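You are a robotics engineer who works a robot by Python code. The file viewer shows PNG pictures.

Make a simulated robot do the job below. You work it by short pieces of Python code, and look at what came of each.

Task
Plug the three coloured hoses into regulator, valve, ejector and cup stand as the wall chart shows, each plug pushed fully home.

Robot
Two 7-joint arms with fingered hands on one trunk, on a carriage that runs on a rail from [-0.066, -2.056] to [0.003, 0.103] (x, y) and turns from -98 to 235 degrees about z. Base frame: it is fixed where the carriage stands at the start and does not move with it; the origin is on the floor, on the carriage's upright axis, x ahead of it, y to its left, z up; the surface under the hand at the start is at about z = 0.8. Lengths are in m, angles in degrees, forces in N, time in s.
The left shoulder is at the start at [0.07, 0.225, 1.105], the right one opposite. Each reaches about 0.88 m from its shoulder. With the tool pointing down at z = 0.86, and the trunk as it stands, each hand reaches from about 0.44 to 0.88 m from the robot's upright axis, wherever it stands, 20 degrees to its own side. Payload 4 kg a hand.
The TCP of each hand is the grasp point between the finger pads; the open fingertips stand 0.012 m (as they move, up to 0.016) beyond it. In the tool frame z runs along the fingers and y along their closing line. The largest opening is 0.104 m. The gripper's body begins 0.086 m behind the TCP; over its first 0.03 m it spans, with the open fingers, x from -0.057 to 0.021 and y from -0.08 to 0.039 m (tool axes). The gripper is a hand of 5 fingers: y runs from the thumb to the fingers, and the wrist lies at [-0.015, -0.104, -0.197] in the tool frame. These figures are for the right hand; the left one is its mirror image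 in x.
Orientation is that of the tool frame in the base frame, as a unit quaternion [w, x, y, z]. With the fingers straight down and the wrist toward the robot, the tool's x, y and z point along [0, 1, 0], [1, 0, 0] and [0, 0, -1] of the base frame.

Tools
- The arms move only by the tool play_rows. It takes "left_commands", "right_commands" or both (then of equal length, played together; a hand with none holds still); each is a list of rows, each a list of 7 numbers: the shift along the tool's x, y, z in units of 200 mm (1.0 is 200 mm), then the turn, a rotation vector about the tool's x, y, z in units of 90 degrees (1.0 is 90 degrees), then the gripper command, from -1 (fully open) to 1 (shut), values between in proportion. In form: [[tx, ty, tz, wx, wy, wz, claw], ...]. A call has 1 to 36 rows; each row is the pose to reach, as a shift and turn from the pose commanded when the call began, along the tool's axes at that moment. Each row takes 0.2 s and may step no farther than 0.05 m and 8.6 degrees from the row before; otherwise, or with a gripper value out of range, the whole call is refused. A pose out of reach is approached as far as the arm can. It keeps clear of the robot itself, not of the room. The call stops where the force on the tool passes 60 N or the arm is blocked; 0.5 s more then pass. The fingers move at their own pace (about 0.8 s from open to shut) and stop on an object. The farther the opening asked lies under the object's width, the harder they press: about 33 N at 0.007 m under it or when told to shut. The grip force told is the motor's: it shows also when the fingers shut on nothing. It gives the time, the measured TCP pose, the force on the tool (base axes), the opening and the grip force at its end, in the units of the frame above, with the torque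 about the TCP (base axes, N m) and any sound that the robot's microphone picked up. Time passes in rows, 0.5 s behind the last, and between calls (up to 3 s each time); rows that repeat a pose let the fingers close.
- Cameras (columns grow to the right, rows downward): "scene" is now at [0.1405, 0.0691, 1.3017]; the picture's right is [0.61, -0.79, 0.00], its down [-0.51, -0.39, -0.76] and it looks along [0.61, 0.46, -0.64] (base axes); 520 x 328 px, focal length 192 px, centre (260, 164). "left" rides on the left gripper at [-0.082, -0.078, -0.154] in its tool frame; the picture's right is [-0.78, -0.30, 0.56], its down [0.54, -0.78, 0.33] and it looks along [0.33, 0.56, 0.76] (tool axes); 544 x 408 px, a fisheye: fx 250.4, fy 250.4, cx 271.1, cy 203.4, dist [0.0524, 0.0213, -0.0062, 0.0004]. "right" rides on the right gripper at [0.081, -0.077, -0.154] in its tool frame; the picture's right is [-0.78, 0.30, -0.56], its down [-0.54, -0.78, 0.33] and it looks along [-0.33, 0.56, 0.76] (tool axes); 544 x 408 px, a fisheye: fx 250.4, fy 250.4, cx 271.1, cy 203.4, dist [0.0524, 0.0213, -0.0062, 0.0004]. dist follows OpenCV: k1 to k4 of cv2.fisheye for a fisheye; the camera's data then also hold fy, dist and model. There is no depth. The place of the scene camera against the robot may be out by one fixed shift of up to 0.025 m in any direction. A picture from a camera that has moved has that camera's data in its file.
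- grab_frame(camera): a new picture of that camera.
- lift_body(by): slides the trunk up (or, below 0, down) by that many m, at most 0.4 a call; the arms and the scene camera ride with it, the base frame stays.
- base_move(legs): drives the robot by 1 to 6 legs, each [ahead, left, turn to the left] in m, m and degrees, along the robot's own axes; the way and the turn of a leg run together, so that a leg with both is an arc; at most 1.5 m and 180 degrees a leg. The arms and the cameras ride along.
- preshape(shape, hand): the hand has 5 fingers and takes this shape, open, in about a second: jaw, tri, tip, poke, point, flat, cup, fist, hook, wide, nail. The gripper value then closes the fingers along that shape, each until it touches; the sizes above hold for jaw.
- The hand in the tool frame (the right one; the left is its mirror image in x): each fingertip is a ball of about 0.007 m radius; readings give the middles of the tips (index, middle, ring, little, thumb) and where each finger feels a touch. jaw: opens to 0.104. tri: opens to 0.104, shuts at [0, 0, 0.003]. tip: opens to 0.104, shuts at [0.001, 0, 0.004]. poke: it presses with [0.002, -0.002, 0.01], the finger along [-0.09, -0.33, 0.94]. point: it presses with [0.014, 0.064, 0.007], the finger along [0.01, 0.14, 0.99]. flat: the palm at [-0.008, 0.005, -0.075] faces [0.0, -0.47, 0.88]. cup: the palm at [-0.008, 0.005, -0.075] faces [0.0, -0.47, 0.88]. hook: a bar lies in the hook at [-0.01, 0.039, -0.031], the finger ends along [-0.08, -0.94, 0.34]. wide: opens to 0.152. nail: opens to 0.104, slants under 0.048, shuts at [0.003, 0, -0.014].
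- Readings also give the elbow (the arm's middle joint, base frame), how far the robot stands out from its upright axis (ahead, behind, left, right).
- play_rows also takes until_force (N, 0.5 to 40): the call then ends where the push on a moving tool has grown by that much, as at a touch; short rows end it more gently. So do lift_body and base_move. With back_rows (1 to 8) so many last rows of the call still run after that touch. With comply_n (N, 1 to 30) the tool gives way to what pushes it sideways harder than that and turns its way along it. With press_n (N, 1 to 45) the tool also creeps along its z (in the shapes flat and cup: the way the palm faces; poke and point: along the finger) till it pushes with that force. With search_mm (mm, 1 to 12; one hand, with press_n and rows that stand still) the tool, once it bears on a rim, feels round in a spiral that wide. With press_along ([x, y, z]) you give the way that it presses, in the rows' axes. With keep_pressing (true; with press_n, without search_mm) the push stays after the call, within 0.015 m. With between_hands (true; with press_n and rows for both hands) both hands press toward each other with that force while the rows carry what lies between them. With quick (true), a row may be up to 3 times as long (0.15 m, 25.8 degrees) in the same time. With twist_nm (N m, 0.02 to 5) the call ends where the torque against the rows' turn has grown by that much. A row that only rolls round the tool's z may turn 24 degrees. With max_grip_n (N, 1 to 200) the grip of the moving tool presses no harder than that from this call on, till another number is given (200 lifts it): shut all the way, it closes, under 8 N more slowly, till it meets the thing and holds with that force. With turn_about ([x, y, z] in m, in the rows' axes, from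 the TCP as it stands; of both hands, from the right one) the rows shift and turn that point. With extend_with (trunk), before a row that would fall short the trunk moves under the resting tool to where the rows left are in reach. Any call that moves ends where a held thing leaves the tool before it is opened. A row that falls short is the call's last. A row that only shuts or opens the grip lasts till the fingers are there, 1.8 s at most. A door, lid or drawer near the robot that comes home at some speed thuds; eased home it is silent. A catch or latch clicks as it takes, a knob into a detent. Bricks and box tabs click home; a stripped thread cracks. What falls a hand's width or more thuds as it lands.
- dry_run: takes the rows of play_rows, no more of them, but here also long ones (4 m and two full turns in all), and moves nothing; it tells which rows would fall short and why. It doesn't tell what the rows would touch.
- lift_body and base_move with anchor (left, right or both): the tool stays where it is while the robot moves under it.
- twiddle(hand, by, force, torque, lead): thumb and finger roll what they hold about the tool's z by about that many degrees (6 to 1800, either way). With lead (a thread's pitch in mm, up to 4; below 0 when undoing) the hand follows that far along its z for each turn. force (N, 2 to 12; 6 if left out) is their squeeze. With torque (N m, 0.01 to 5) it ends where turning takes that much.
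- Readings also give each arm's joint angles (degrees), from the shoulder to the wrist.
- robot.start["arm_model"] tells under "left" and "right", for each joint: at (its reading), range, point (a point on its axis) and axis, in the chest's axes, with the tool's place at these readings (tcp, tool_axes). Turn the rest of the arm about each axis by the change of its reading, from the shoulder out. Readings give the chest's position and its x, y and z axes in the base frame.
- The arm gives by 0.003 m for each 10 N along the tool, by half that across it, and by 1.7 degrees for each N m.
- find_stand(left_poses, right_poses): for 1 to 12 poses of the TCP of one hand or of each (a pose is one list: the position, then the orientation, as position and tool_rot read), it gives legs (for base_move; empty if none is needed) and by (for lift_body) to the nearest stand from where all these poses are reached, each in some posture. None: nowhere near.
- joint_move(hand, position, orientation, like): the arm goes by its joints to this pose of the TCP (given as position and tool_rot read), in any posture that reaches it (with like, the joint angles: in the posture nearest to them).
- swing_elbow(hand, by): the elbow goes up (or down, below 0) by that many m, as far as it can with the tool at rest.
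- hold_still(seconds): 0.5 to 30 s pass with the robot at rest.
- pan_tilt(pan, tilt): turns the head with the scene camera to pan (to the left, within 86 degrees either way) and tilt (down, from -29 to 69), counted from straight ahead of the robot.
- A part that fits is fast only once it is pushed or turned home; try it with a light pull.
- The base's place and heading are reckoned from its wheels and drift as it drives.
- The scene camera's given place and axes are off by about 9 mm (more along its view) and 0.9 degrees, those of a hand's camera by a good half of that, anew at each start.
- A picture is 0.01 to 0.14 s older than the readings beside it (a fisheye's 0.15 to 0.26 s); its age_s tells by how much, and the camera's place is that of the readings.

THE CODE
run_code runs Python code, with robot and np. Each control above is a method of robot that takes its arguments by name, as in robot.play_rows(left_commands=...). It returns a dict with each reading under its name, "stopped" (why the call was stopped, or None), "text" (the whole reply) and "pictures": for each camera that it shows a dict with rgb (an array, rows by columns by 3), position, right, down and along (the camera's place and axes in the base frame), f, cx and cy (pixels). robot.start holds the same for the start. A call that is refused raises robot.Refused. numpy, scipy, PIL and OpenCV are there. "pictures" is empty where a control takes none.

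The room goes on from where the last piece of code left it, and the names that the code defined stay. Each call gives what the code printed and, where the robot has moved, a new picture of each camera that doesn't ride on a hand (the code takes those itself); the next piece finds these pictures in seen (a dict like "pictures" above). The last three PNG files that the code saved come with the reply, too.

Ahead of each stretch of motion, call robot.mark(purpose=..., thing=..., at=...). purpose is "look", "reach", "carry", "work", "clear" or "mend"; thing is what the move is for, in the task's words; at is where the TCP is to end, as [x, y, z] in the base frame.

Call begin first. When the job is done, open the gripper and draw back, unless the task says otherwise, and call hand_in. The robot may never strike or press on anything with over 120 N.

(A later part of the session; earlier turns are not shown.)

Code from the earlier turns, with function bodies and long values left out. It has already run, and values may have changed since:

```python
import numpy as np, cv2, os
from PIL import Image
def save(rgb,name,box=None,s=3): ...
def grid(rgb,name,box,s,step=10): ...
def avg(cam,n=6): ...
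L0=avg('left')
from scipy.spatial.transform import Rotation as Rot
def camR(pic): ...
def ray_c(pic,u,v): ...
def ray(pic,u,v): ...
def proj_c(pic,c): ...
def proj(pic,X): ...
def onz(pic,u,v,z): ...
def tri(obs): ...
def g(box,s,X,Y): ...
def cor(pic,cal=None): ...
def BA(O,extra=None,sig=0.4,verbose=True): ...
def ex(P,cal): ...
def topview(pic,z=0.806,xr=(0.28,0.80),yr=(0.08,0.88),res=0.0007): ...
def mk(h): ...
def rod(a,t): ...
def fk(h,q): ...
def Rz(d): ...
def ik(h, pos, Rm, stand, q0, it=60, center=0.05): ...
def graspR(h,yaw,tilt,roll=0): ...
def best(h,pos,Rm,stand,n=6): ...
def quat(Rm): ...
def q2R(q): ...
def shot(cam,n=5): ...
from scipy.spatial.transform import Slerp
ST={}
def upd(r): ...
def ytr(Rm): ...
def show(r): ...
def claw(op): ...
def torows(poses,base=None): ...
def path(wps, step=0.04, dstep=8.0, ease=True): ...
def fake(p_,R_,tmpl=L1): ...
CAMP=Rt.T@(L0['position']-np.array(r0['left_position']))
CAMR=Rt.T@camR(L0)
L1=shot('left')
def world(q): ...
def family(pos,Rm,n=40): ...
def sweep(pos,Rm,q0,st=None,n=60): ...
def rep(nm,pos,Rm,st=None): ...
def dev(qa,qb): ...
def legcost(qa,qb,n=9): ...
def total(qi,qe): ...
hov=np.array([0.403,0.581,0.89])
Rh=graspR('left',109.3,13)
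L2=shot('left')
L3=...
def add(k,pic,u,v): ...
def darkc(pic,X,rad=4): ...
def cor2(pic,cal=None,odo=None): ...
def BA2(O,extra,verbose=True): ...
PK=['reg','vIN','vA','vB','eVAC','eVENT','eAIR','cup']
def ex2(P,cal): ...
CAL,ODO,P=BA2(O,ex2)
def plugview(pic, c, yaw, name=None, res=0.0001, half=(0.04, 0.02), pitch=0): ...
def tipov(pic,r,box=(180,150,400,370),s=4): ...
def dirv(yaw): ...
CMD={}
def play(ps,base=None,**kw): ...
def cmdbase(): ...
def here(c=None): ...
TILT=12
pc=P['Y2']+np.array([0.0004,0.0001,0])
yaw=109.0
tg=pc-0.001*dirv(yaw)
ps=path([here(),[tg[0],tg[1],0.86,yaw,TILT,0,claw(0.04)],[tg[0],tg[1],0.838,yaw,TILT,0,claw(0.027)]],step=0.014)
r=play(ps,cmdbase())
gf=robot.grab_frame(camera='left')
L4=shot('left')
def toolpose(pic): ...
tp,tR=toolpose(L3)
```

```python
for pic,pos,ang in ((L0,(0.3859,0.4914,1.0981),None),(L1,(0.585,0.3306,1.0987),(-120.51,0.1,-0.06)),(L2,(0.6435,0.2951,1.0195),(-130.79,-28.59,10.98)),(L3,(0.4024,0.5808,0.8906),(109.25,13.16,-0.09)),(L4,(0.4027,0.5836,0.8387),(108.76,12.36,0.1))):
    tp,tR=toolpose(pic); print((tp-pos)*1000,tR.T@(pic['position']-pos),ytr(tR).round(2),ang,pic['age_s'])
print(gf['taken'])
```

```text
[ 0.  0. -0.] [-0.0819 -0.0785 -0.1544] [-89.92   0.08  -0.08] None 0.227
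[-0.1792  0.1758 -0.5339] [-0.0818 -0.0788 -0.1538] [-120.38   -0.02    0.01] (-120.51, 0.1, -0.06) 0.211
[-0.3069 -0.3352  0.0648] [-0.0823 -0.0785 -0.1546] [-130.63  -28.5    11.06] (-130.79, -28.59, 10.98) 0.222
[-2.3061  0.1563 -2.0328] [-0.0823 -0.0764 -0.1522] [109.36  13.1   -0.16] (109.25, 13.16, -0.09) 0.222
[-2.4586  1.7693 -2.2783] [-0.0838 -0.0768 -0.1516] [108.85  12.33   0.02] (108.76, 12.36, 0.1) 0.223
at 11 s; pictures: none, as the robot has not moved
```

```python
p0,R0_=cmdbase(); c=CMD['c']
ps=[(p0+np.array([0.001,0.0003,0])*min(1,(i+1)/2)+[0,0,-dz],R0_,c) for i,dz in enumerate([0.005,0.010,0.014,0.017,0.019,0.021,0.0225,0.024,0.0255])]
robot.mark(purpose='reach',thing='yellow hose plug',at=[0.4037,0.5856,0.816])
r=play(ps,cmdbase(),until_force=2.5)
L5=shot('left'); tp,tR=toolpose(L5); print('cam-derived',tp,ytr(tR))
Image.fromarray(tipov(L5,r)).save('a.png'); Image.fromarray(plugview(L5,P['Y2'],109.3)).save('b.png')
print([ (ST['p']+ST['R']@np.array(t)) for t in r['left_fingertips']])
```

```text
t 13.8 stopped stopped in row 9 (left hand): the force on the tool changed by as much as was asked; the commanded pose now lies on the row's line, as far along as the tool got p [0.4039 0.5862 0.8163] ytr [108.78  12.23   0.28] F [-0.3, 0.0, -0.3] T [0.01, 0.0, -0.03] open 0.0277 grip 0.0
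  tips [[-0.0087, 0.0193, 0.0042], [0.0077, 0.0202, 0.0044], [0.0245, -0.0069, -0.0559], [0.0374, -0.008, -0.0622], [-0.0002, -0.0213, 0.002]] q [19.6, 117.3, -72.9, 96.6, -56.2, 80.5, 22.1] chest [0.0032, 0.1022, 1.1042]
  >> left joints allow a turn about the tool's z of: [150.0, -300.0]
  >> stopped in row 9 (left hand): the force on the tool changed by as much as was asked; the commanded pose now lies on the row's line, as far along as the tool got
cam-derived [0.4014 0.585  0.8148] [108.9151  12.1871   0.0178]
[array([0.3826, 0.5889, 0.8141]), array([0.3869, 0.5734, 0.8105]), array([0.4222, 0.5546, 0.8657]), array([0.4277, 0.5418, 0.8691]), array([0.4239, 0.5936, 0.8143])]
at 14 s; pictures: scene, a.png, b.png
```

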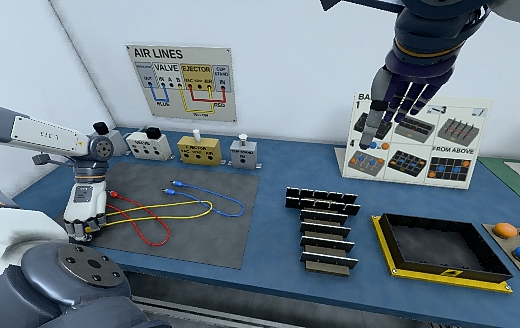

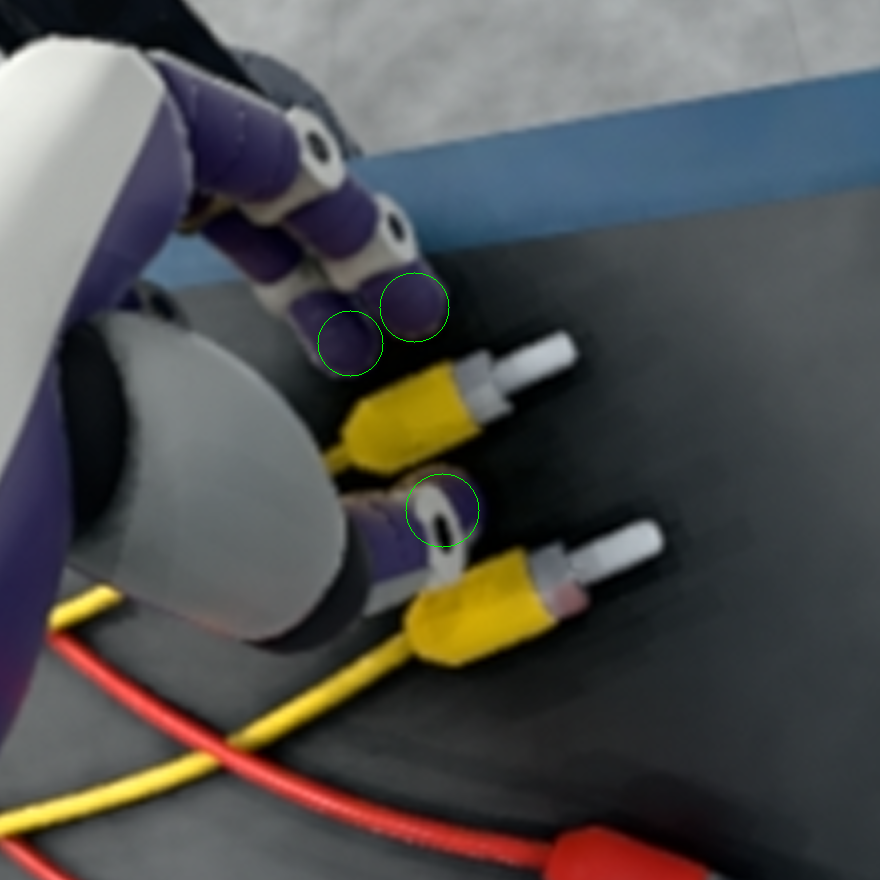

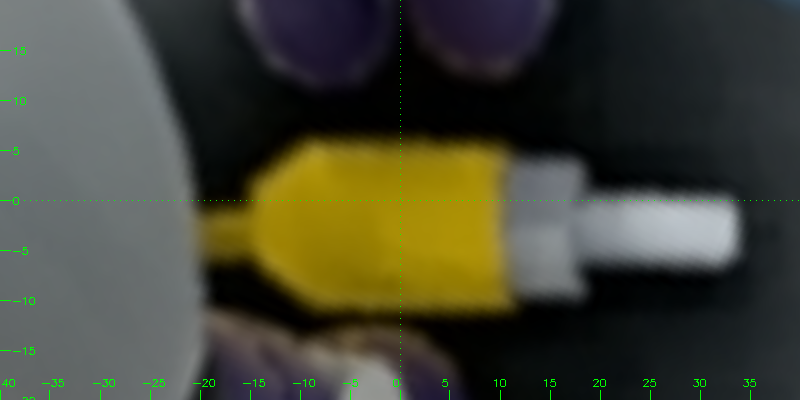

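```python
r=robot.play_rows(left_commands=[[0,0,0,0,0,0,1.0]]); upd(r); show(r); CMD.update(c=1.0,ok=False)
L6=shot('left'); tp,tR=toolpose(L6); print('cam-derived',tp,ytr(tR))
Image.fromarray(tipov(L6,r)).save('a.png'); Image.fromarray(plugview(L6,P['Y2'],109.3)).save('b.png')
```

```text
t 15.1 stopped None p [0.4043 0.5853 0.8159] ytr [108.76  12.36   0.1 ] F [0.2, -0.1, 2.9] T [0.02, 0.01, 0.0] open 0.0102 grip 32.6
  tips [[-0.0086, 0.0085, 0.0041], [0.0088, 0.0105, 0.002], [0.0254, -0.007, -0.0571], [0.0359, -0.0083, -0.0643], [0.0001, -0.0131, 0.0017]] q [19.6, 117.3, -72.9, 96.4, -56.2, 80.5, 22.0] chest [0.0034, 0.1022, 1.1043]
  >> left_mean force: [-0.35, -0.23, 0.8]
  >> left_touch: [[-0.0081, 0.0047, 0.0053], [0.0087, 0.0053, 0.004], -, -, [0.0006, -0.0079, 0.0037]]
  >> right_mean force: [-0.14, -0.21, -0.16]
  >> left joints allow a turn about the tool's z of: [150.0, -300.0]
cam-derived [0.4026 0.5852 0.8159] [108.9778  12.3369  -0.0911]
at 15 s; pictures: scene, a.png, b.png
```

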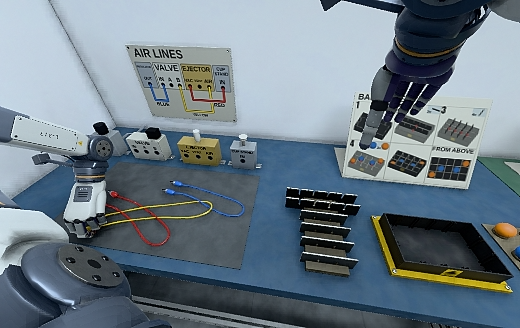

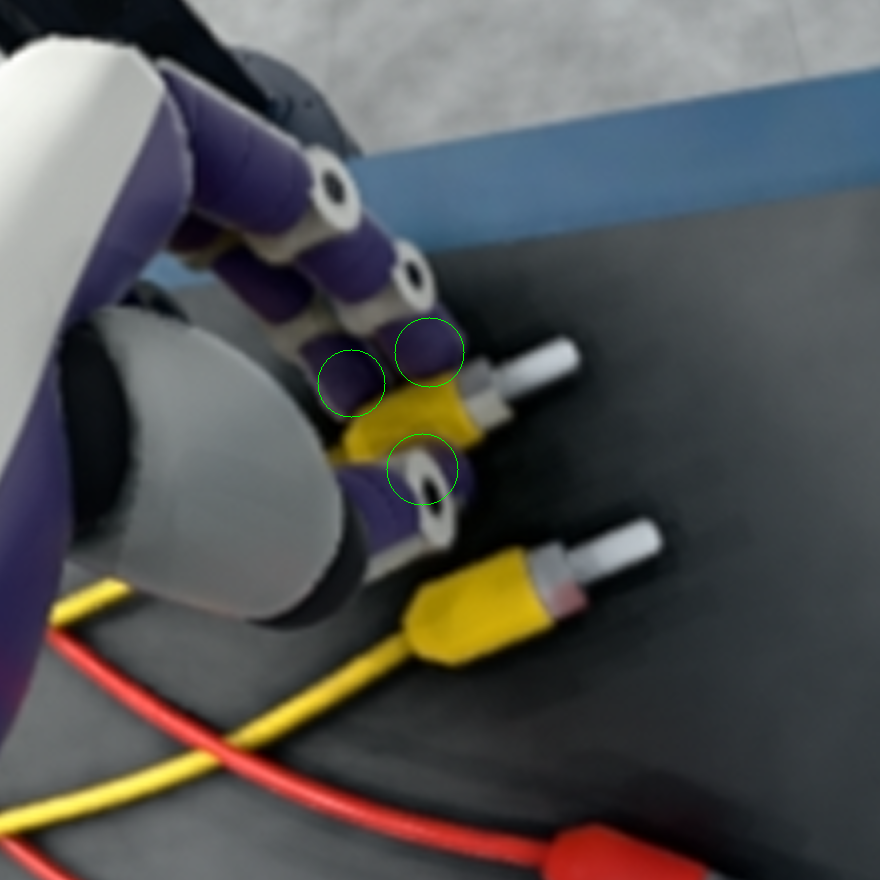

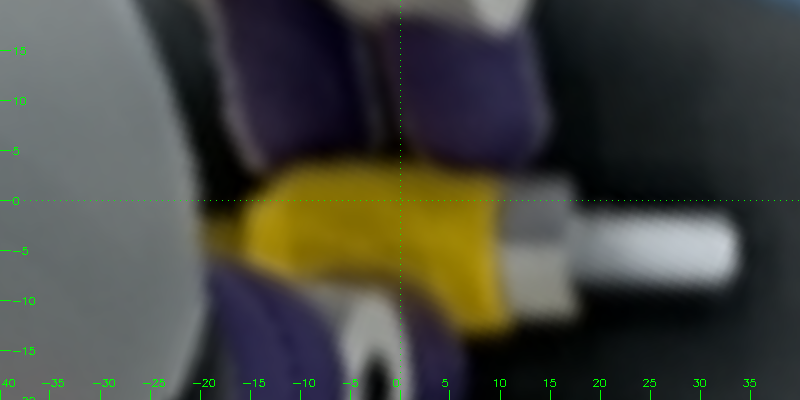

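```python
PYAW=np.degrees(np.arctan(-np.polyfit([P[k][1] for k in PK],[P[k][0] for k in PK],1)[0])); print('port yaw',PYAW)
dP=dirv(PYAW); lP=np.cross([0,0,1.],dP)
base=(np.array([0.4040,0.5856,0.8158]),graspR('left',109.0,12.0))
pre=P['vB']-0.095*dP+[0,0,0.0055]+0.002*lP
w=[[*base[0],109,12,0,1],[0.412,0.583,0.845,106,12,0,1],[0.47,0.572,0.872,75,12,0,1],[0.57,0.563,0.862,18,12,0,1],[*pre,PYAW,12,0,1]]
ps=path(w,step=0.03,dstep=7.5)
def settle(ps,n=1):
    # ease out: split the last step into ever smaller ones
    (pa,Ra,ca),(pb,Rb,cb)=ps[-2],ps[-1]; sl=Slerp([0,1],Rot.from_matrix([Ra,Rb]))
    return ps[:-1]+[(pa+(pb-pa)*f,sl(f).as_matrix(),cb) for f in ([0.9,1.0] if n==1 else [0.75,0.95,1.0])]
ps=settle(ps); print(len(ps)); d=robot.dry_run(left_commands=torows(ps,base))['text']; print(d)
if d.startswith('every row'):
    robot.mark(purpose='carry',thing='yellow hose plug to valve B',at=pre.tolist())
    r=play(ps,base)
    L7=shot('left'); tp,tR=toolpose(L7); print('cam-derived',tp,ytr(tR),'cmd',pre)
    save(L7['rgb'],'a.png',None,2); Image.fromarray(tipov(L7,r)).save('b.png')
```

```text
port yaw -1.827754620120091
18
every row is in reach
left fingertips at the last pose, as now bent (base frame): [[0.637, 0.571, 0.844], [0.62, 0.573, 0.841], [0.591, 0.556, 0.897], [0.578, 0.556, 0.902], [0.627, 0.55, 0.844]]
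t 16.4 stopped stopped in row 4 (left hand): the held thing left the tool; the commanded pose is now the measured one p [0.4159 0.5821 0.847 ] ytr [103.16  11.94   0.09] F [0.1, 0.6, -0.5] T [0.02, 0.02, 0.0] open 0.0002 grip 25.8
  tips [[-0.0098, 0.0061, 0.0058], [0.009, 0.0012, 0.0021], [0.0255, -0.0075, -0.0557], [0.0366, -0.0083, -0.0621], [-0.0014, -0.002, 0.0026]] q [19.2, 120.0, -68.2, 98.3, -58.0, 84.4, 19.8] chest [0.0036, 0.1045, 1.1047]
  >> left joints allow a turn about the tool's z of: [300.0, -300.0]
  >> stopped in row 4 (left hand): the held thing left the tool; the commanded pose is now the measured one
cam-derived [0.4146 0.5818 0.8461] [103.5048  12.0514  -0.0769] cmd [0.6277 0.5621 0.8462]
at 16 s; pictures: scene, a.png, b.png
```

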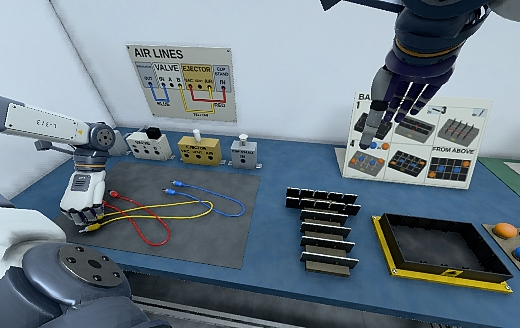

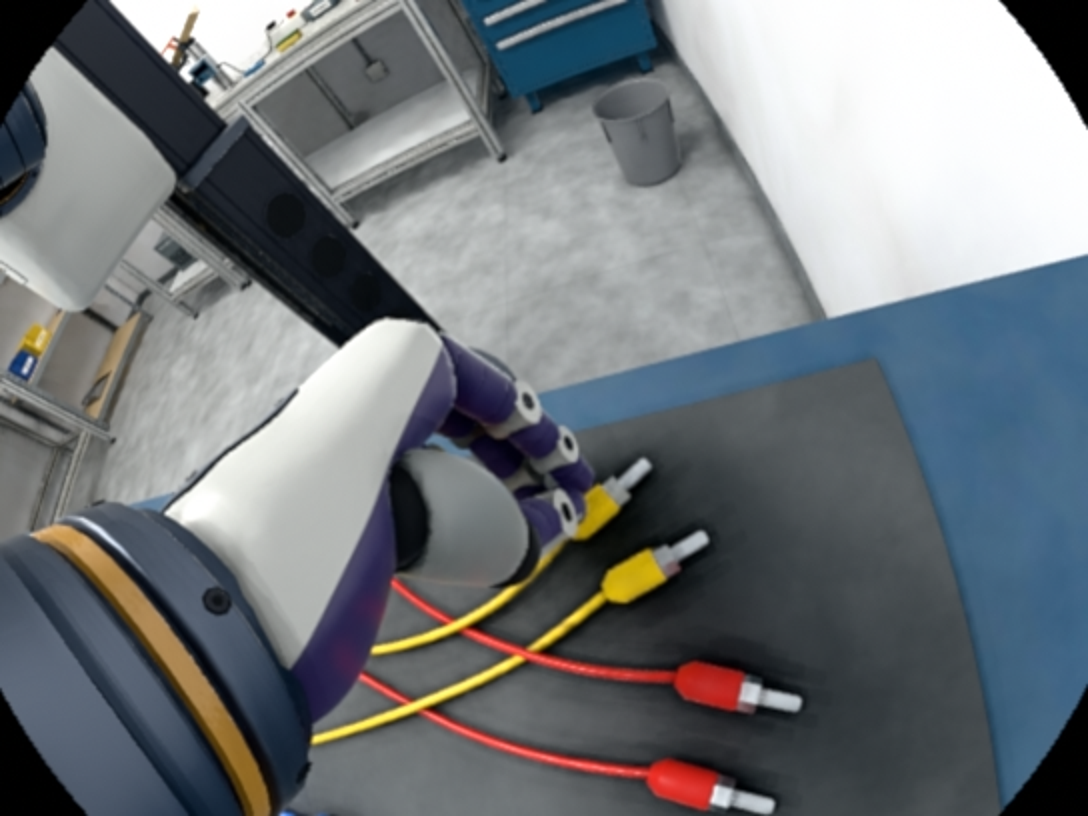

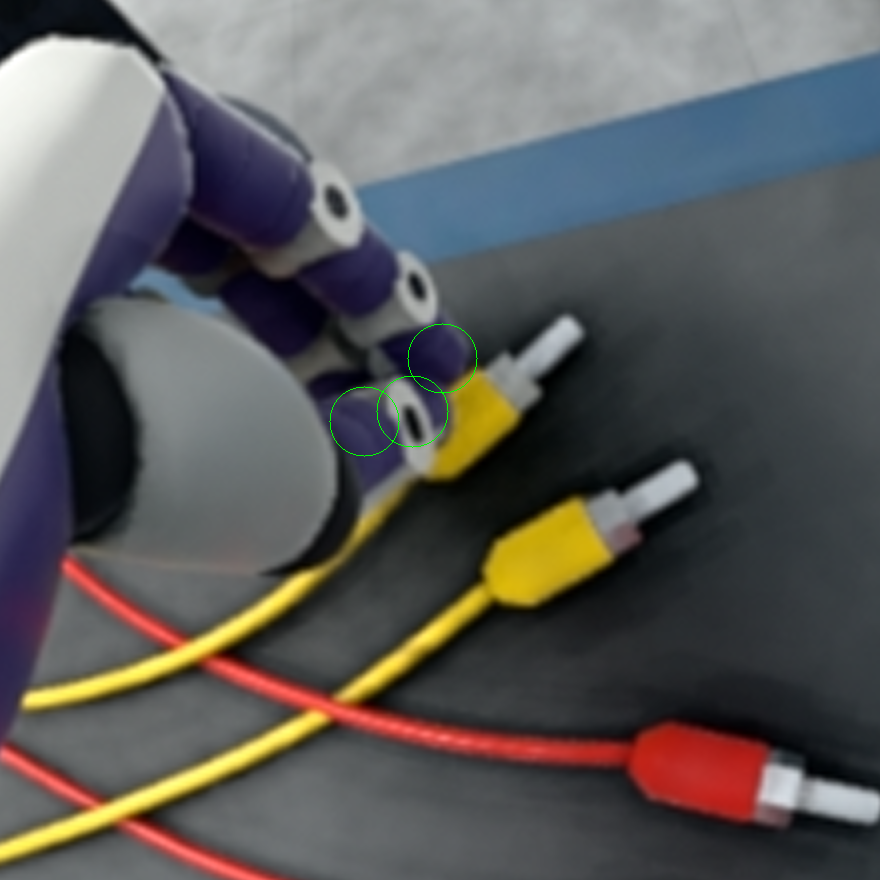

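```python
L7=shot('left')
Image.fromarray(plugview(L7,[0.402,0.586,0.811],120,half=(0.05,0.03))).save('a.png')
c6=cor2(L6); tp,tR=toolpose(L6)
def intool(c,tp,tR,u,v,x):
    o,d=ray(c,u,v); o=tR.T@(o-tp); d=tR.T@d; return o+d*(x-o[0])/d[0]
for nm,(X,Y),xs in (('idxPIP',(335,188),(-0.016,-0.018,-0.02)),('idxDIP',(414,275),(-0.015,-0.017,-0.019)),('thIP',(433,497),(-0.008,-0.01,-0.012))):
    print(nm,[intool(c6,tp,tR,180+X/4-.5,150+Y/4-.5,x) for x in xs])
S7=shot('scene'); grid(S7['rgb'],'b.png',(40,160,140,250),10); 
```

```text
idxPIP [array([-0.016 ,  0.0289, -0.0274]), array([-0.018 ,  0.0255, -0.0317]), array([-0.02  ,  0.022 , -0.0359])]
idxDIP [array([-0.015 ,  0.0181, -0.0052]), array([-0.017 ,  0.0151, -0.0101]), array([-0.019,  0.012, -0.015])]
thIP [array([-0.008 , -0.0267, -0.0159]), array([-0.01  , -0.0281, -0.02  ]), array([-0.012 , -0.0296, -0.0241])]
at 16 s; pictures: a.png, b.png
```

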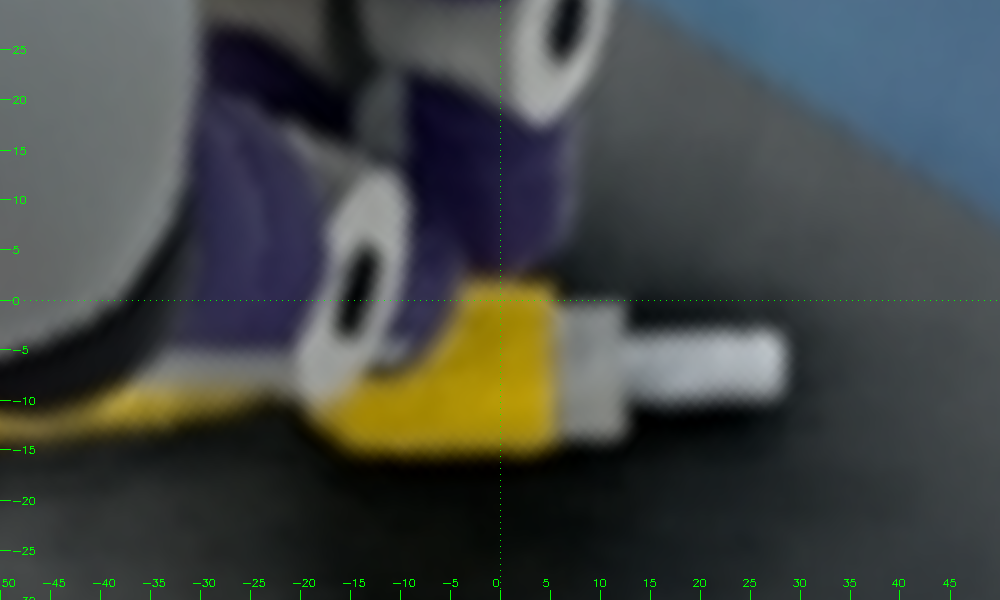

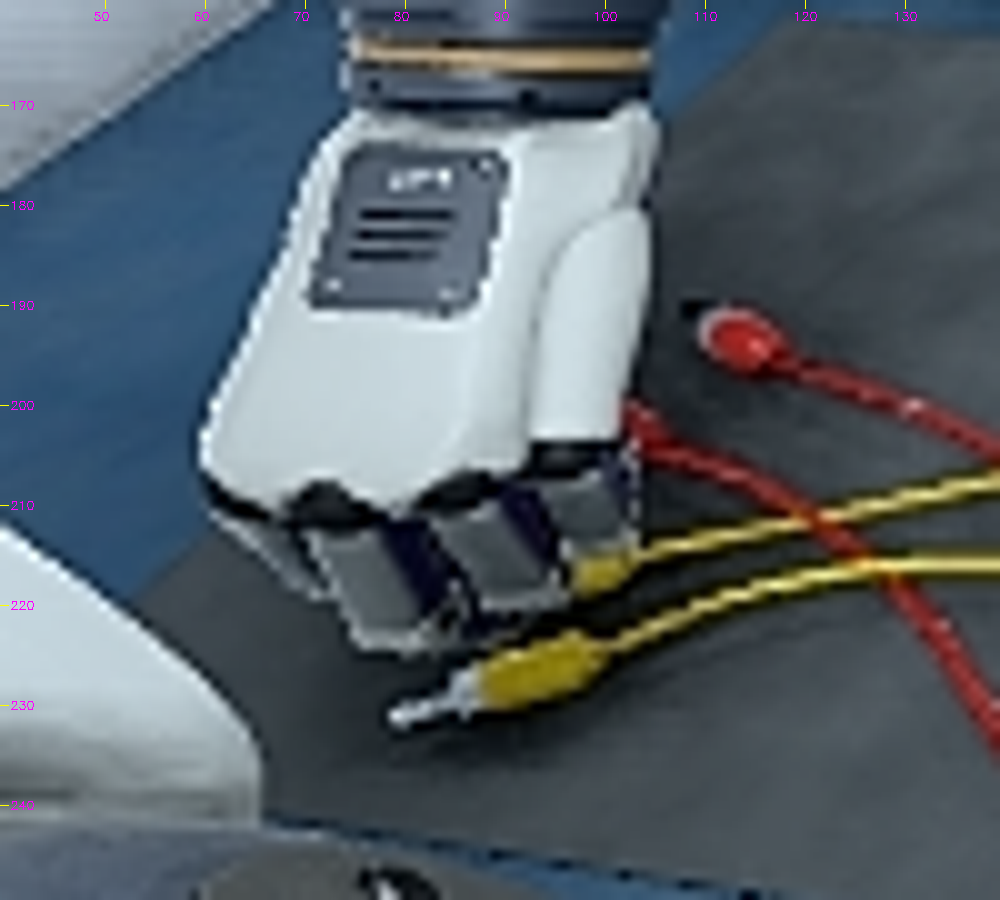

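```python
def at(c,yaw,al,lat,z=None):
    d=dirv(yaw); X=np.array(c,float)+al*d+lat*np.cross([0,0,1.],d)
    if z is not None: X[2]=z
    return X
Y2c=at([0.402,0.586,0.811],120,-0.0063,-0.0067); yaw=120.5
TILT=4; ROLL=2
tg=at(Y2c,yaw,-0.001,0.002,0.832)
CMD.update(ok=False,c=1.0)
h=here(); 
ps=path([h,[*at(tg,yaw,0,0,0.845),yaw-3,TILT+1,ROLL,claw(0.022)],[*tg,yaw,TILT,ROLL,claw(0.022)]],step=0.008,dstep=6)
ps=settle([(p_,R_,claw(0.022)) for p_,R_,c in ps],2); print(len(ps),robot.dry_run(left_commands=torows(ps))['text'])
robot.mark(purpose='mend',thing='yellow hose plug',at=at(tg,yaw,0,0,0.814).tolist())
r=play(ps)
L8=shot('left'); print(toolpose(L8)[0],'cmd',tg)
Image.fromarray(tipov(L8,r)).save('a.png'); Image.fromarray(np.vstack([plugview(L8,Y2c,yaw),plugview(L8,P['Y1'],110)])).save('b.png')
```

```text
8 every row is in reach
left fingertips at the last pose, as now bent (base frame): [[0.4, 0.586, 0.828], [0.415, 0.574, 0.83], [0.433, 0.561, 0.886], [0.441, 0.553, 0.891], [0.41, 0.584, 0.83]]
t 18.2 stopped None p [0.4108 0.5814 0.8327] ytr [120.93   4.06   1.91] F [0.3, -0.5, -0.5] T [-0.02, 0.01, -0.01] open 0.0107 grip 0.0
  tips [[-0.0079, 0.003, -0.0006], [0.0099, -0.0031, -0.006], [0.0251, -0.007, -0.0553], [0.0358, -0.0082, -0.0622], [-0.0007, 0.0097, -0.007]] q [23.7, 118.3, -77.4, 89.4, -42.6, 84.2, 17.4] chest [0.0038, 0.1029, 1.1051]
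  >> left joints allow a turn about the tool's z of: [310.0, -300.0]
[0.4092 0.5815 0.8316] cmd [0.4097 0.582  0.832 ]
at 18 s; pictures: scene, a.png, b.png
```

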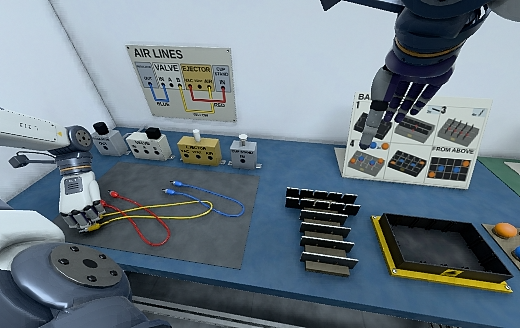

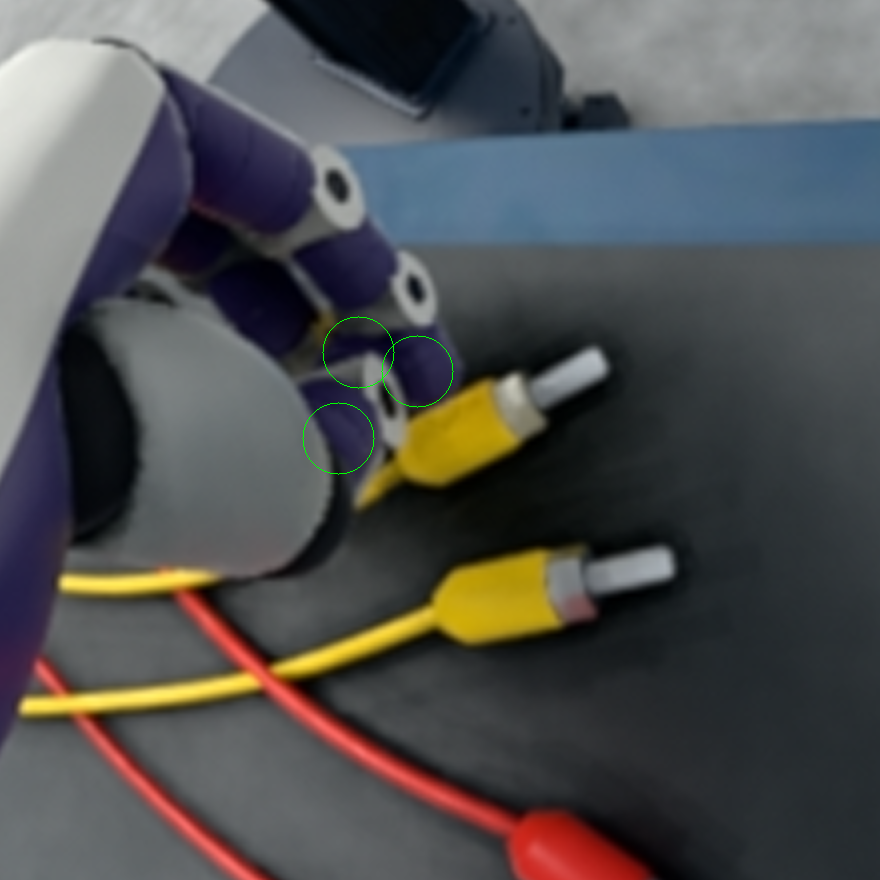

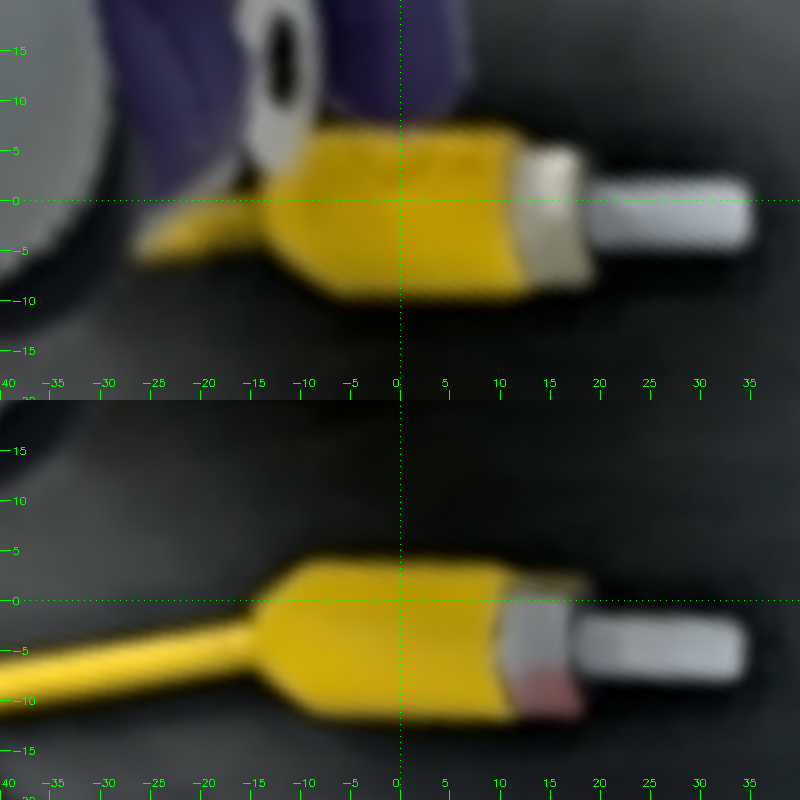

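```python
p0,R0_=cmdbase()
ps=[(p0+[0,0,0.004],R0_,claw(0.06)),(p0+[0,0,0.007],R0_,claw(0.06)),(p0+[0,0,0.008],R0_,claw(0.06))]
r=play(ps,cmdbase())
L9=shot('left'); Image.fromarray(tipov(L9,r)).save('a.png')
```

```text
t 21.5 stopped None p [0.4092 0.581  0.8411] ytr [120.93   4.06   1.91] F [-0.6, 0.0, -0.8] T [0.0, 0.02, 0.0] open 0.0581 grip 0.0
  tips [[-0.0091, 0.0358, 0.0033], [0.0079, 0.037, 0.0043], [0.0251, -0.007, -0.0553], [0.0358, -0.0082, -0.0622], [-0.0002, -0.0378, 0.003]] q [23.7, 119.3, -76.9, 89.8, -42.4, 84.9, 17.3] chest [0.0039, 0.1029, 1.1051]
  >> left joints allow a turn about the tool's z of: [310.0, -300.0]
at 21 s; pictures: scene, a.png
```

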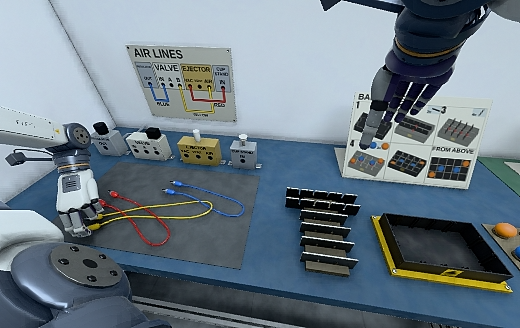

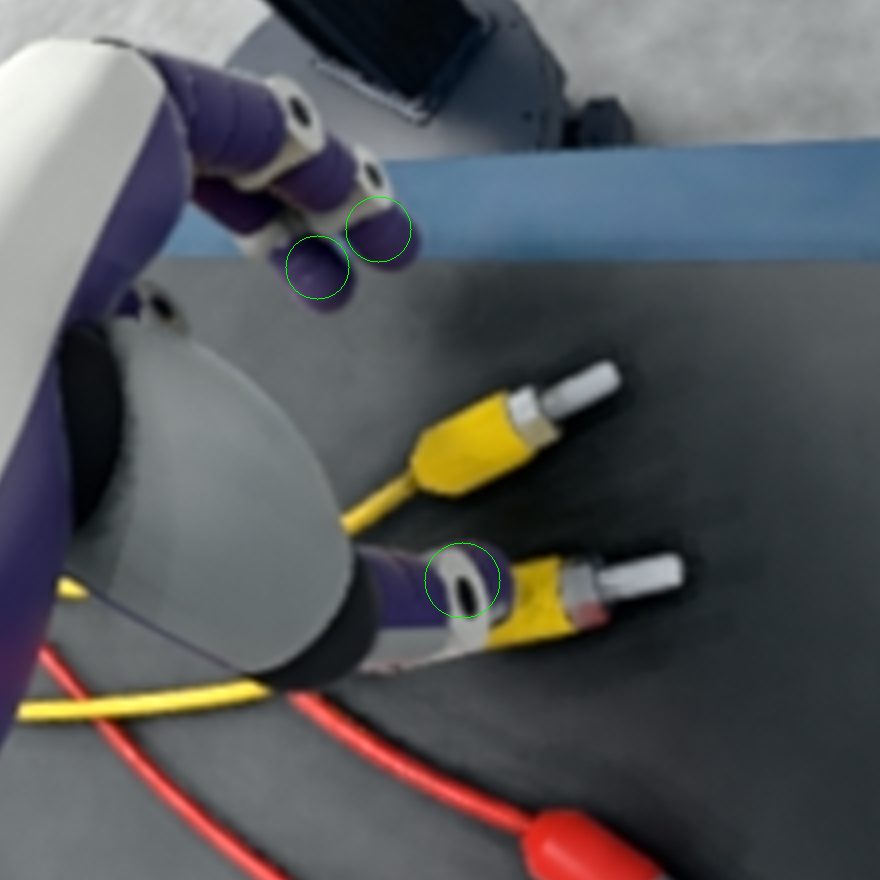

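```python
Y2c=at(Y2c,yaw,0,-0.0013); tg=at(Y2c,yaw,-0.001,0.002)
p0,R0_=cmdbase(); print(p0,tg)
zs=[0.8375,0.835,0.8315,0.827,0.8225,0.8185,0.816,0.814,0.8125,0.811,0.8095]
ps=[(np.array([*(p0[:2]+(tg[:2]-p0[:2])*min(1,(i+1)/2)),z]),R0_,claw(0.023)) for i,z in enumerate(zs)]
r=play(ps,cmdbase(),until_force=4)
L10=shot('left'); print(toolpose(L10)[0])
Image.fromarray(tipov(L10,r)).save('a.png'); Image.fromarray(np.vstack([plugview(L10,Y2c,yaw),plugview(L10,P['Y1'],110)])).save('b.png')
print([ (ST['p']+ST['R']@np.array(t)) for t in r['left_fingertips']])
```

```text
[0.4097 0.582  0.84  ] [0.4109 0.5827 0.811 ]
t 24.0 stopped stopped in row 10 (left hand): the force on the tool changed by as much as was asked; the commanded pose now lies on the row's line, as far along as the tool got p [0.412  0.5829 0.8137] ytr [120.93   4.06   1.91] F [-0.5, 0.7, 0.1] T [-0.02, 0.0, -0.03] open 0.0226 grip 0.1
  tips [[-0.0093, 0.0178, 0.0036], [0.0095, 0.0176, 0.0046], [0.0251, -0.007, -0.0553], [0.0371, -0.0082, -0.0625], [0.0006, -0.0192, 0.0033]] q [23.2, 115.9, -78.2, 87.9, -42.8, 82.6, 17.0] chest [0.0039, 0.1028, 1.1051]
  >> left_touch: [-, -, -, -, [-0.0031, -0.0229, 0.0112]]
  >> left joints allow a turn about the tool's z of: [310.0, -300.0]
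  >> stopped in row 10 (left hand): the force on the tool changed by as much as was asked; the commanded pose now lies on the row's line, as far along as the tool got
[0.4117 0.5818 0.813 ]
[array([0.3918, 0.5819, 0.8114]), array([0.4015, 0.5659, 0.809 ]), array([0.4344, 0.5626, 0.8668]), array([0.442 , 0.5526, 0.8731]), array([0.4286, 0.5924, 0.8097])]
at 24 s; pictures: scene, a.png, b.png
```

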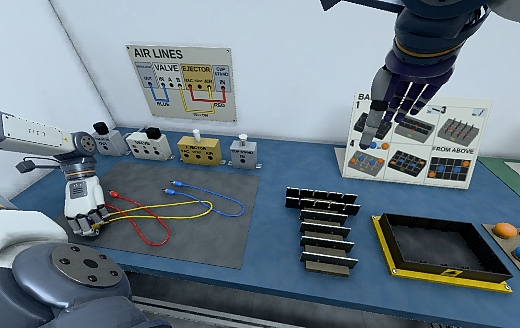

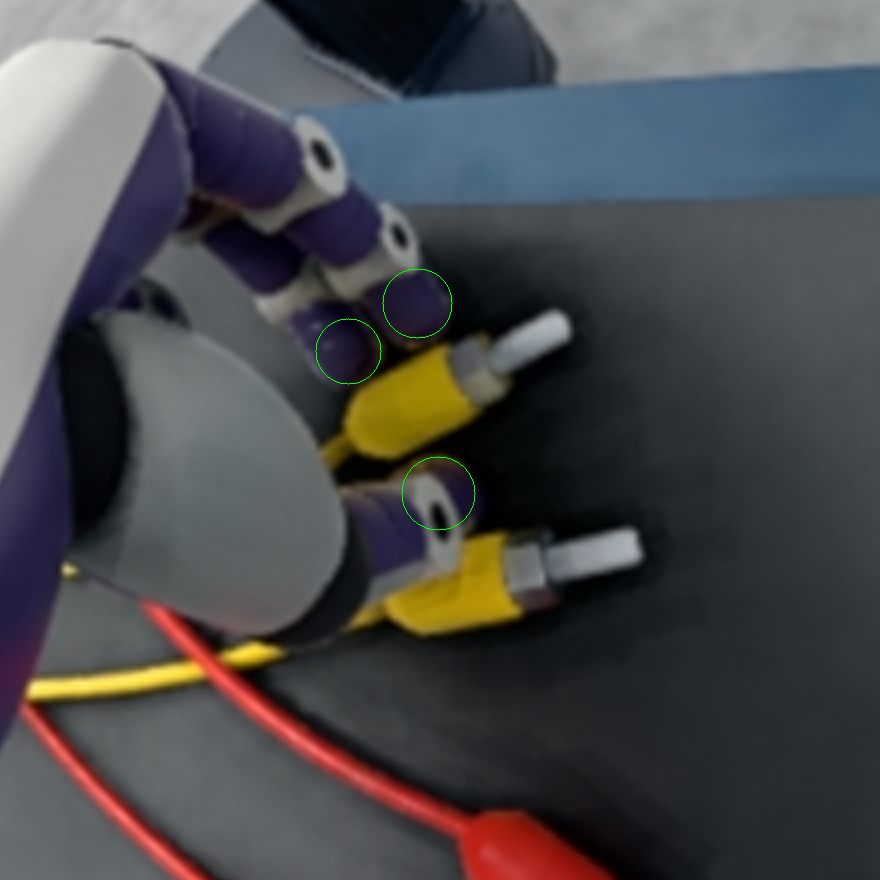

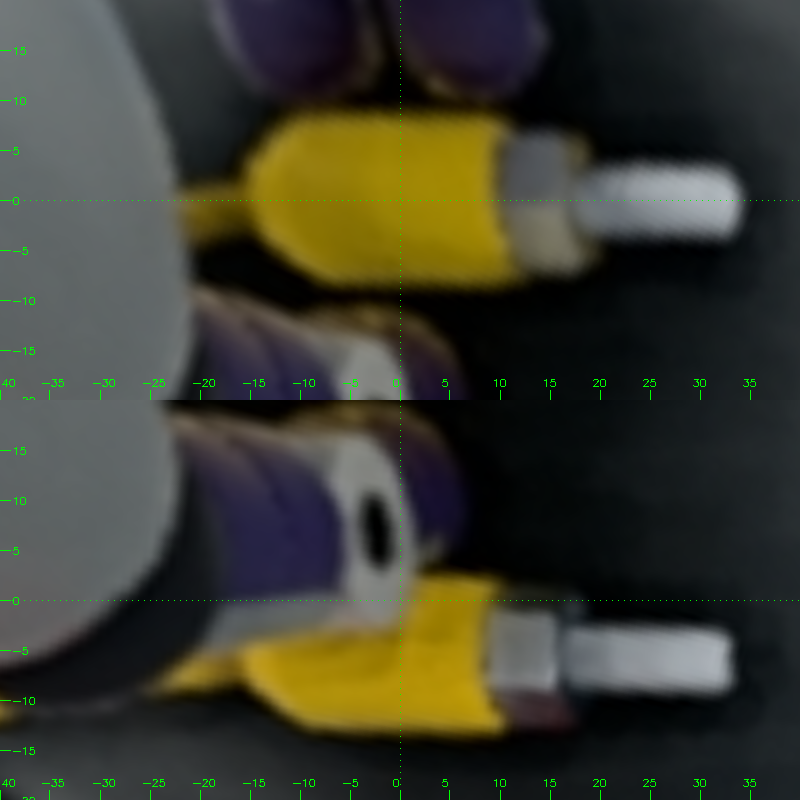

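```python
r=robot.play_rows(left_commands=[[0,0,0.0008/0.2,0,0,0,claw(0.023)],[0,0,0.0008/0.2,0,0,0,1.0]],max_grip_n=18); upd(r); show(r); CMD.update(c=1.0,ok=False)
L11=shot('left'); print(toolpose(L11)[0])
Image.fromarray(tipov(L11,r)).save('a.png'); Image.fromarray(plugview(L11,Y2c,yaw)).save('b.png')
```

```text
t 24.9 stopped None p [0.4106 0.5818 0.8155] ytr [120.94   3.95   2.1 ] F [-1.6, -1.7, 3.6] T [-0.09, 0.07, 0.02] open 0.0092 grip 3.2
  tips [[-0.009, 0.0108, 0.0048], [0.009, 0.014, 0.0056], [0.0251, -0.007, -0.0553], [0.0371, -0.0082, -0.0625], [-0.0003, -0.0156, 0.0031]] q [23.2, 115.9, -78.3, 87.8, -42.7, 82.8, 16.8] chest [0.0035, 0.102, 1.1058]
  >> left_touch: [[-0.0085, 0.0065, 0.0067], [0.0113, 0.011, 0.0125], -, -, [-0.0002, -0.0076, 0.0044]]
  >> left joints allow a turn about the tool's z of: [310.0, -300.0]
[0.409  0.5823 0.8146]
at 25 s; pictures: scene, a.png, b.png
```

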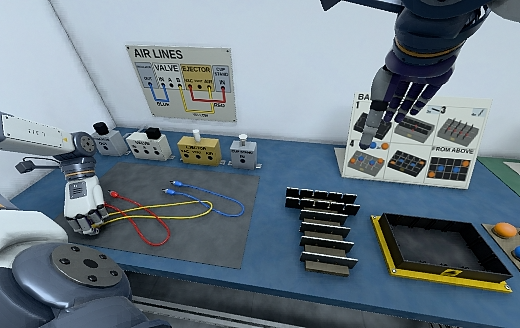

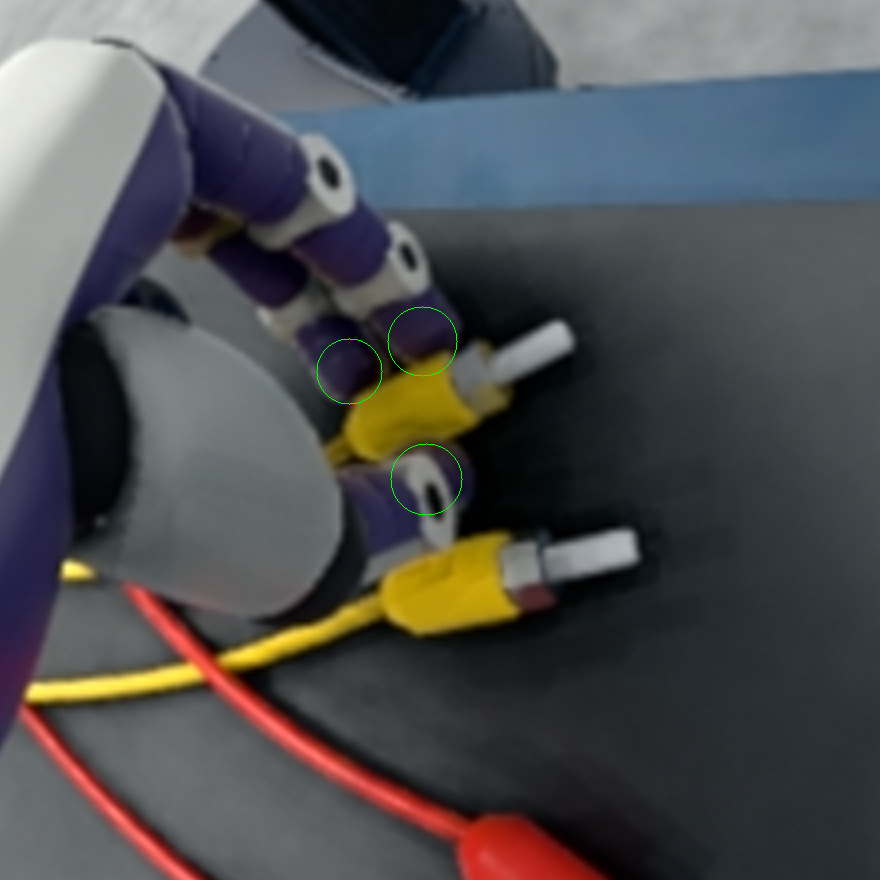

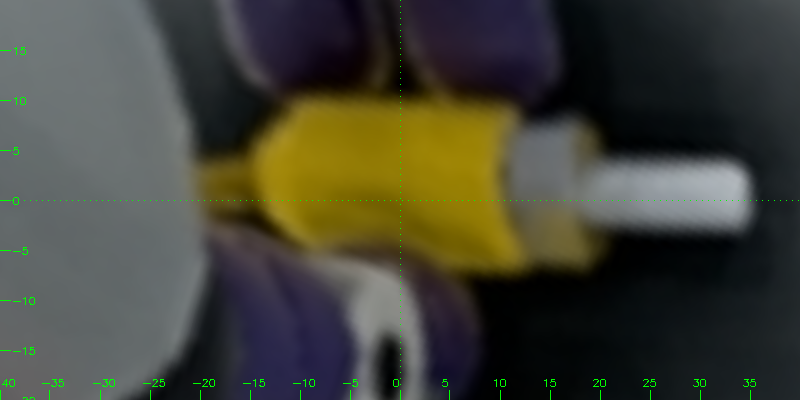

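```python
r=robot.play_rows(left_commands=[[0,0,0,0,0,0,1.0]]); upd(r); show(r)
L11=shot('left'); print(toolpose(L11)[0])
Image.fromarray(tipov(L11,r)).save('a.png'); Image.fromarray(plugview(L11,Y2c,yaw)).save('b.png')
```

```text
t 25.6 stopped None p [0.4123 0.5837 0.8155] ytr [120.93   4.12   1.81] F [-0.3, -0.9, 3.7] T [0.01, -0.03, 0.01] open 0.0092 grip 17.7
  tips [[-0.0095, 0.0097, 0.0039], [0.0095, 0.0105, 0.0049], [0.0248, -0.0068, -0.0605], [0.0366, -0.0073, -0.0655], [0.0005, -0.0135, 0.003]] q [23.2, 115.8, -78.3, 87.8, -42.8, 82.5, 16.9] chest [0.0037, 0.1025, 1.1051]
  >> left_mean force: [-0.02, 0.01, 3.75]
  >> left_touch: [[-0.0088, 0.0063, 0.0048], [0.0081, 0.0069, 0.0047], -, -, [-0.0009, -0.0079, 0.003]]
  >> right_mean force: [-0.1, 0.21, 0.13]
  >> left joints allow a turn about the tool's z of: [310.0, -300.0]
[0.4109 0.5842 0.8121]
at 26 s; pictures: scene, a.png, b.png
```

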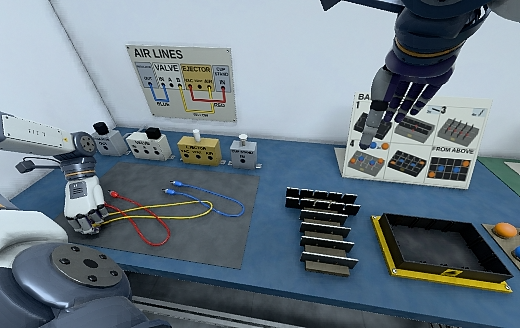

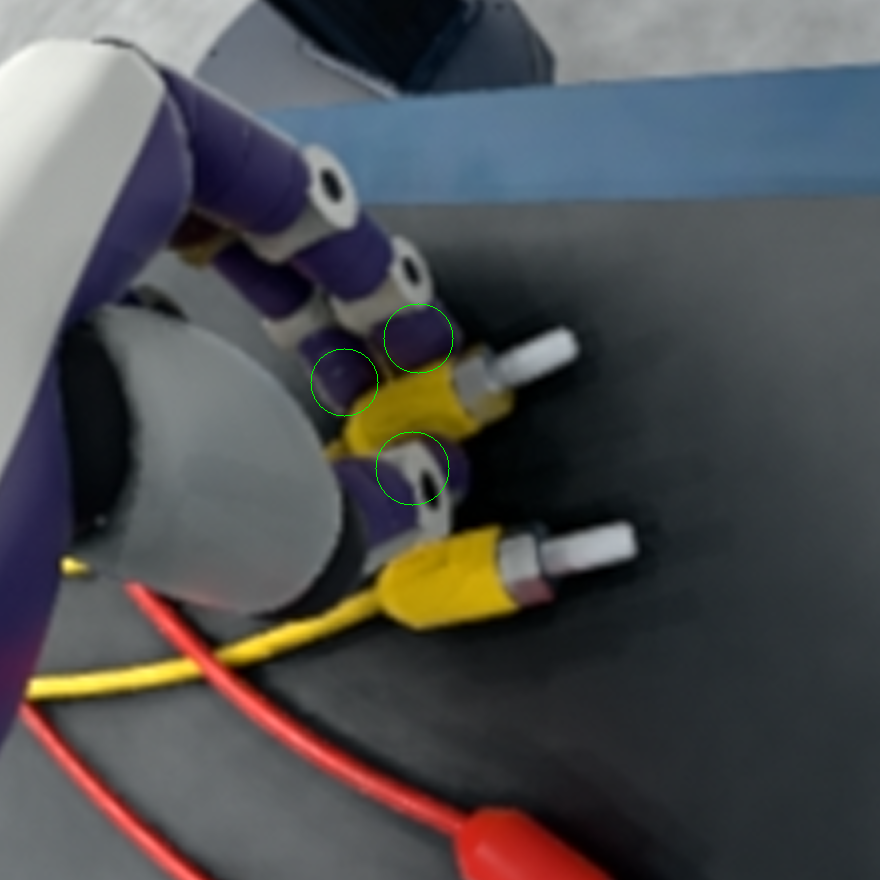

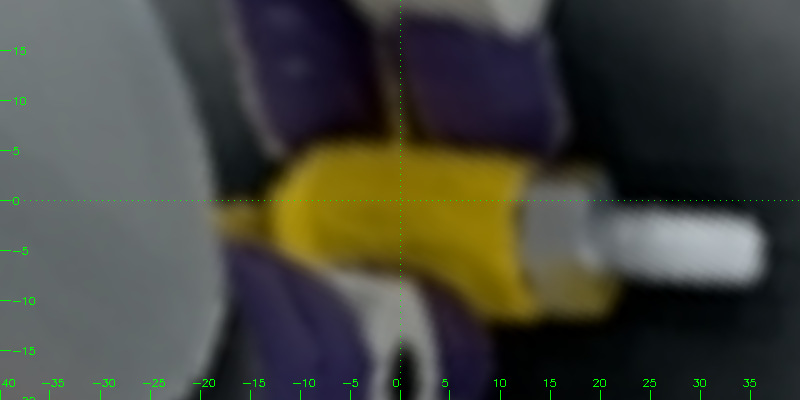

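```python
base=(np.array([0.4115,0.5827,0.8133]),graspR('left',120.93,4.06,1.93))
pre=P['vB']-0.095*dP+[0,0,0.004]+0.002*lP
w=[[*base[0],120.93,4.06,1.93,1],[0.416,0.581,0.842,118,4,2,1],[0.47,0.572,0.870,82,4,2,1],[0.57,0.563,0.860,20,4,2,1],[*pre,PYAW+2,4,2,1]]
ps=path(w,step=0.03,dstep=7.5)
ps=[(base[0]+(ps[0][0]-base[0])*0.35,base[1],1)]+settle(ps,2); print(len(ps)); d=robot.dry_run(left_commands=torows(ps,base))['text']; print(d)
if d.startswith('every row'):
    robot.mark(purpose='carry',thing='yellow hose plug to valve B',at=pre.tolist())
    r=play(ps,base)
    L12=shot('left'); tp,tR=toolpose(L12); print('cam-derived',tp,ytr(tR),'cmd',pre)
    save(L12['rgb'],'a.png',None,2); Image.fromarray(tipov(L12,r)).save('b.png')
```

```text
21
every row is in reach
left fingertips at the last pose, as now bent (base frame): [[0.637, 0.571, 0.842], [0.619, 0.572, 0.84], [0.599, 0.552, 0.902], [0.587, 0.552, 0.908], [0.628, 0.548, 0.841]]
t 26.8 stopped stopped in row 4 (left hand): the held thing left the tool; the commanded pose is now the measured one p [0.4186 0.5811 0.8411] ytr [116.25   3.85   1.85] F [0.0, 0.6, -0.5] T [-0.03, 0.0, 0.01] open 0.0 grip 10.2
  tips [[-0.0094, 0.0043, 0.0053], [0.0087, 0.0046, 0.0042], [0.0255, -0.0066, -0.0546], [0.0352, -0.0085, -0.0618], [0.0004, -0.0059, 0.0025]] q [22.5, 118.5, -74.0, 89.8, -45.0, 85.9, 15.9] chest [0.0029, 0.104, 1.1052]
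  >> left joints allow a turn about the tool's z of: [310.0, -300.0]
  >> stopped in row 4 (left hand): the held thing left the tool; the commanded pose is now the measured one
cam-derived [0.4164 0.5797 0.8401] [116.4601   4.0481   1.7049] cmd [0.6277 0.5621 0.8447]
at 27 s; pictures: scene, a.png, b.png
```

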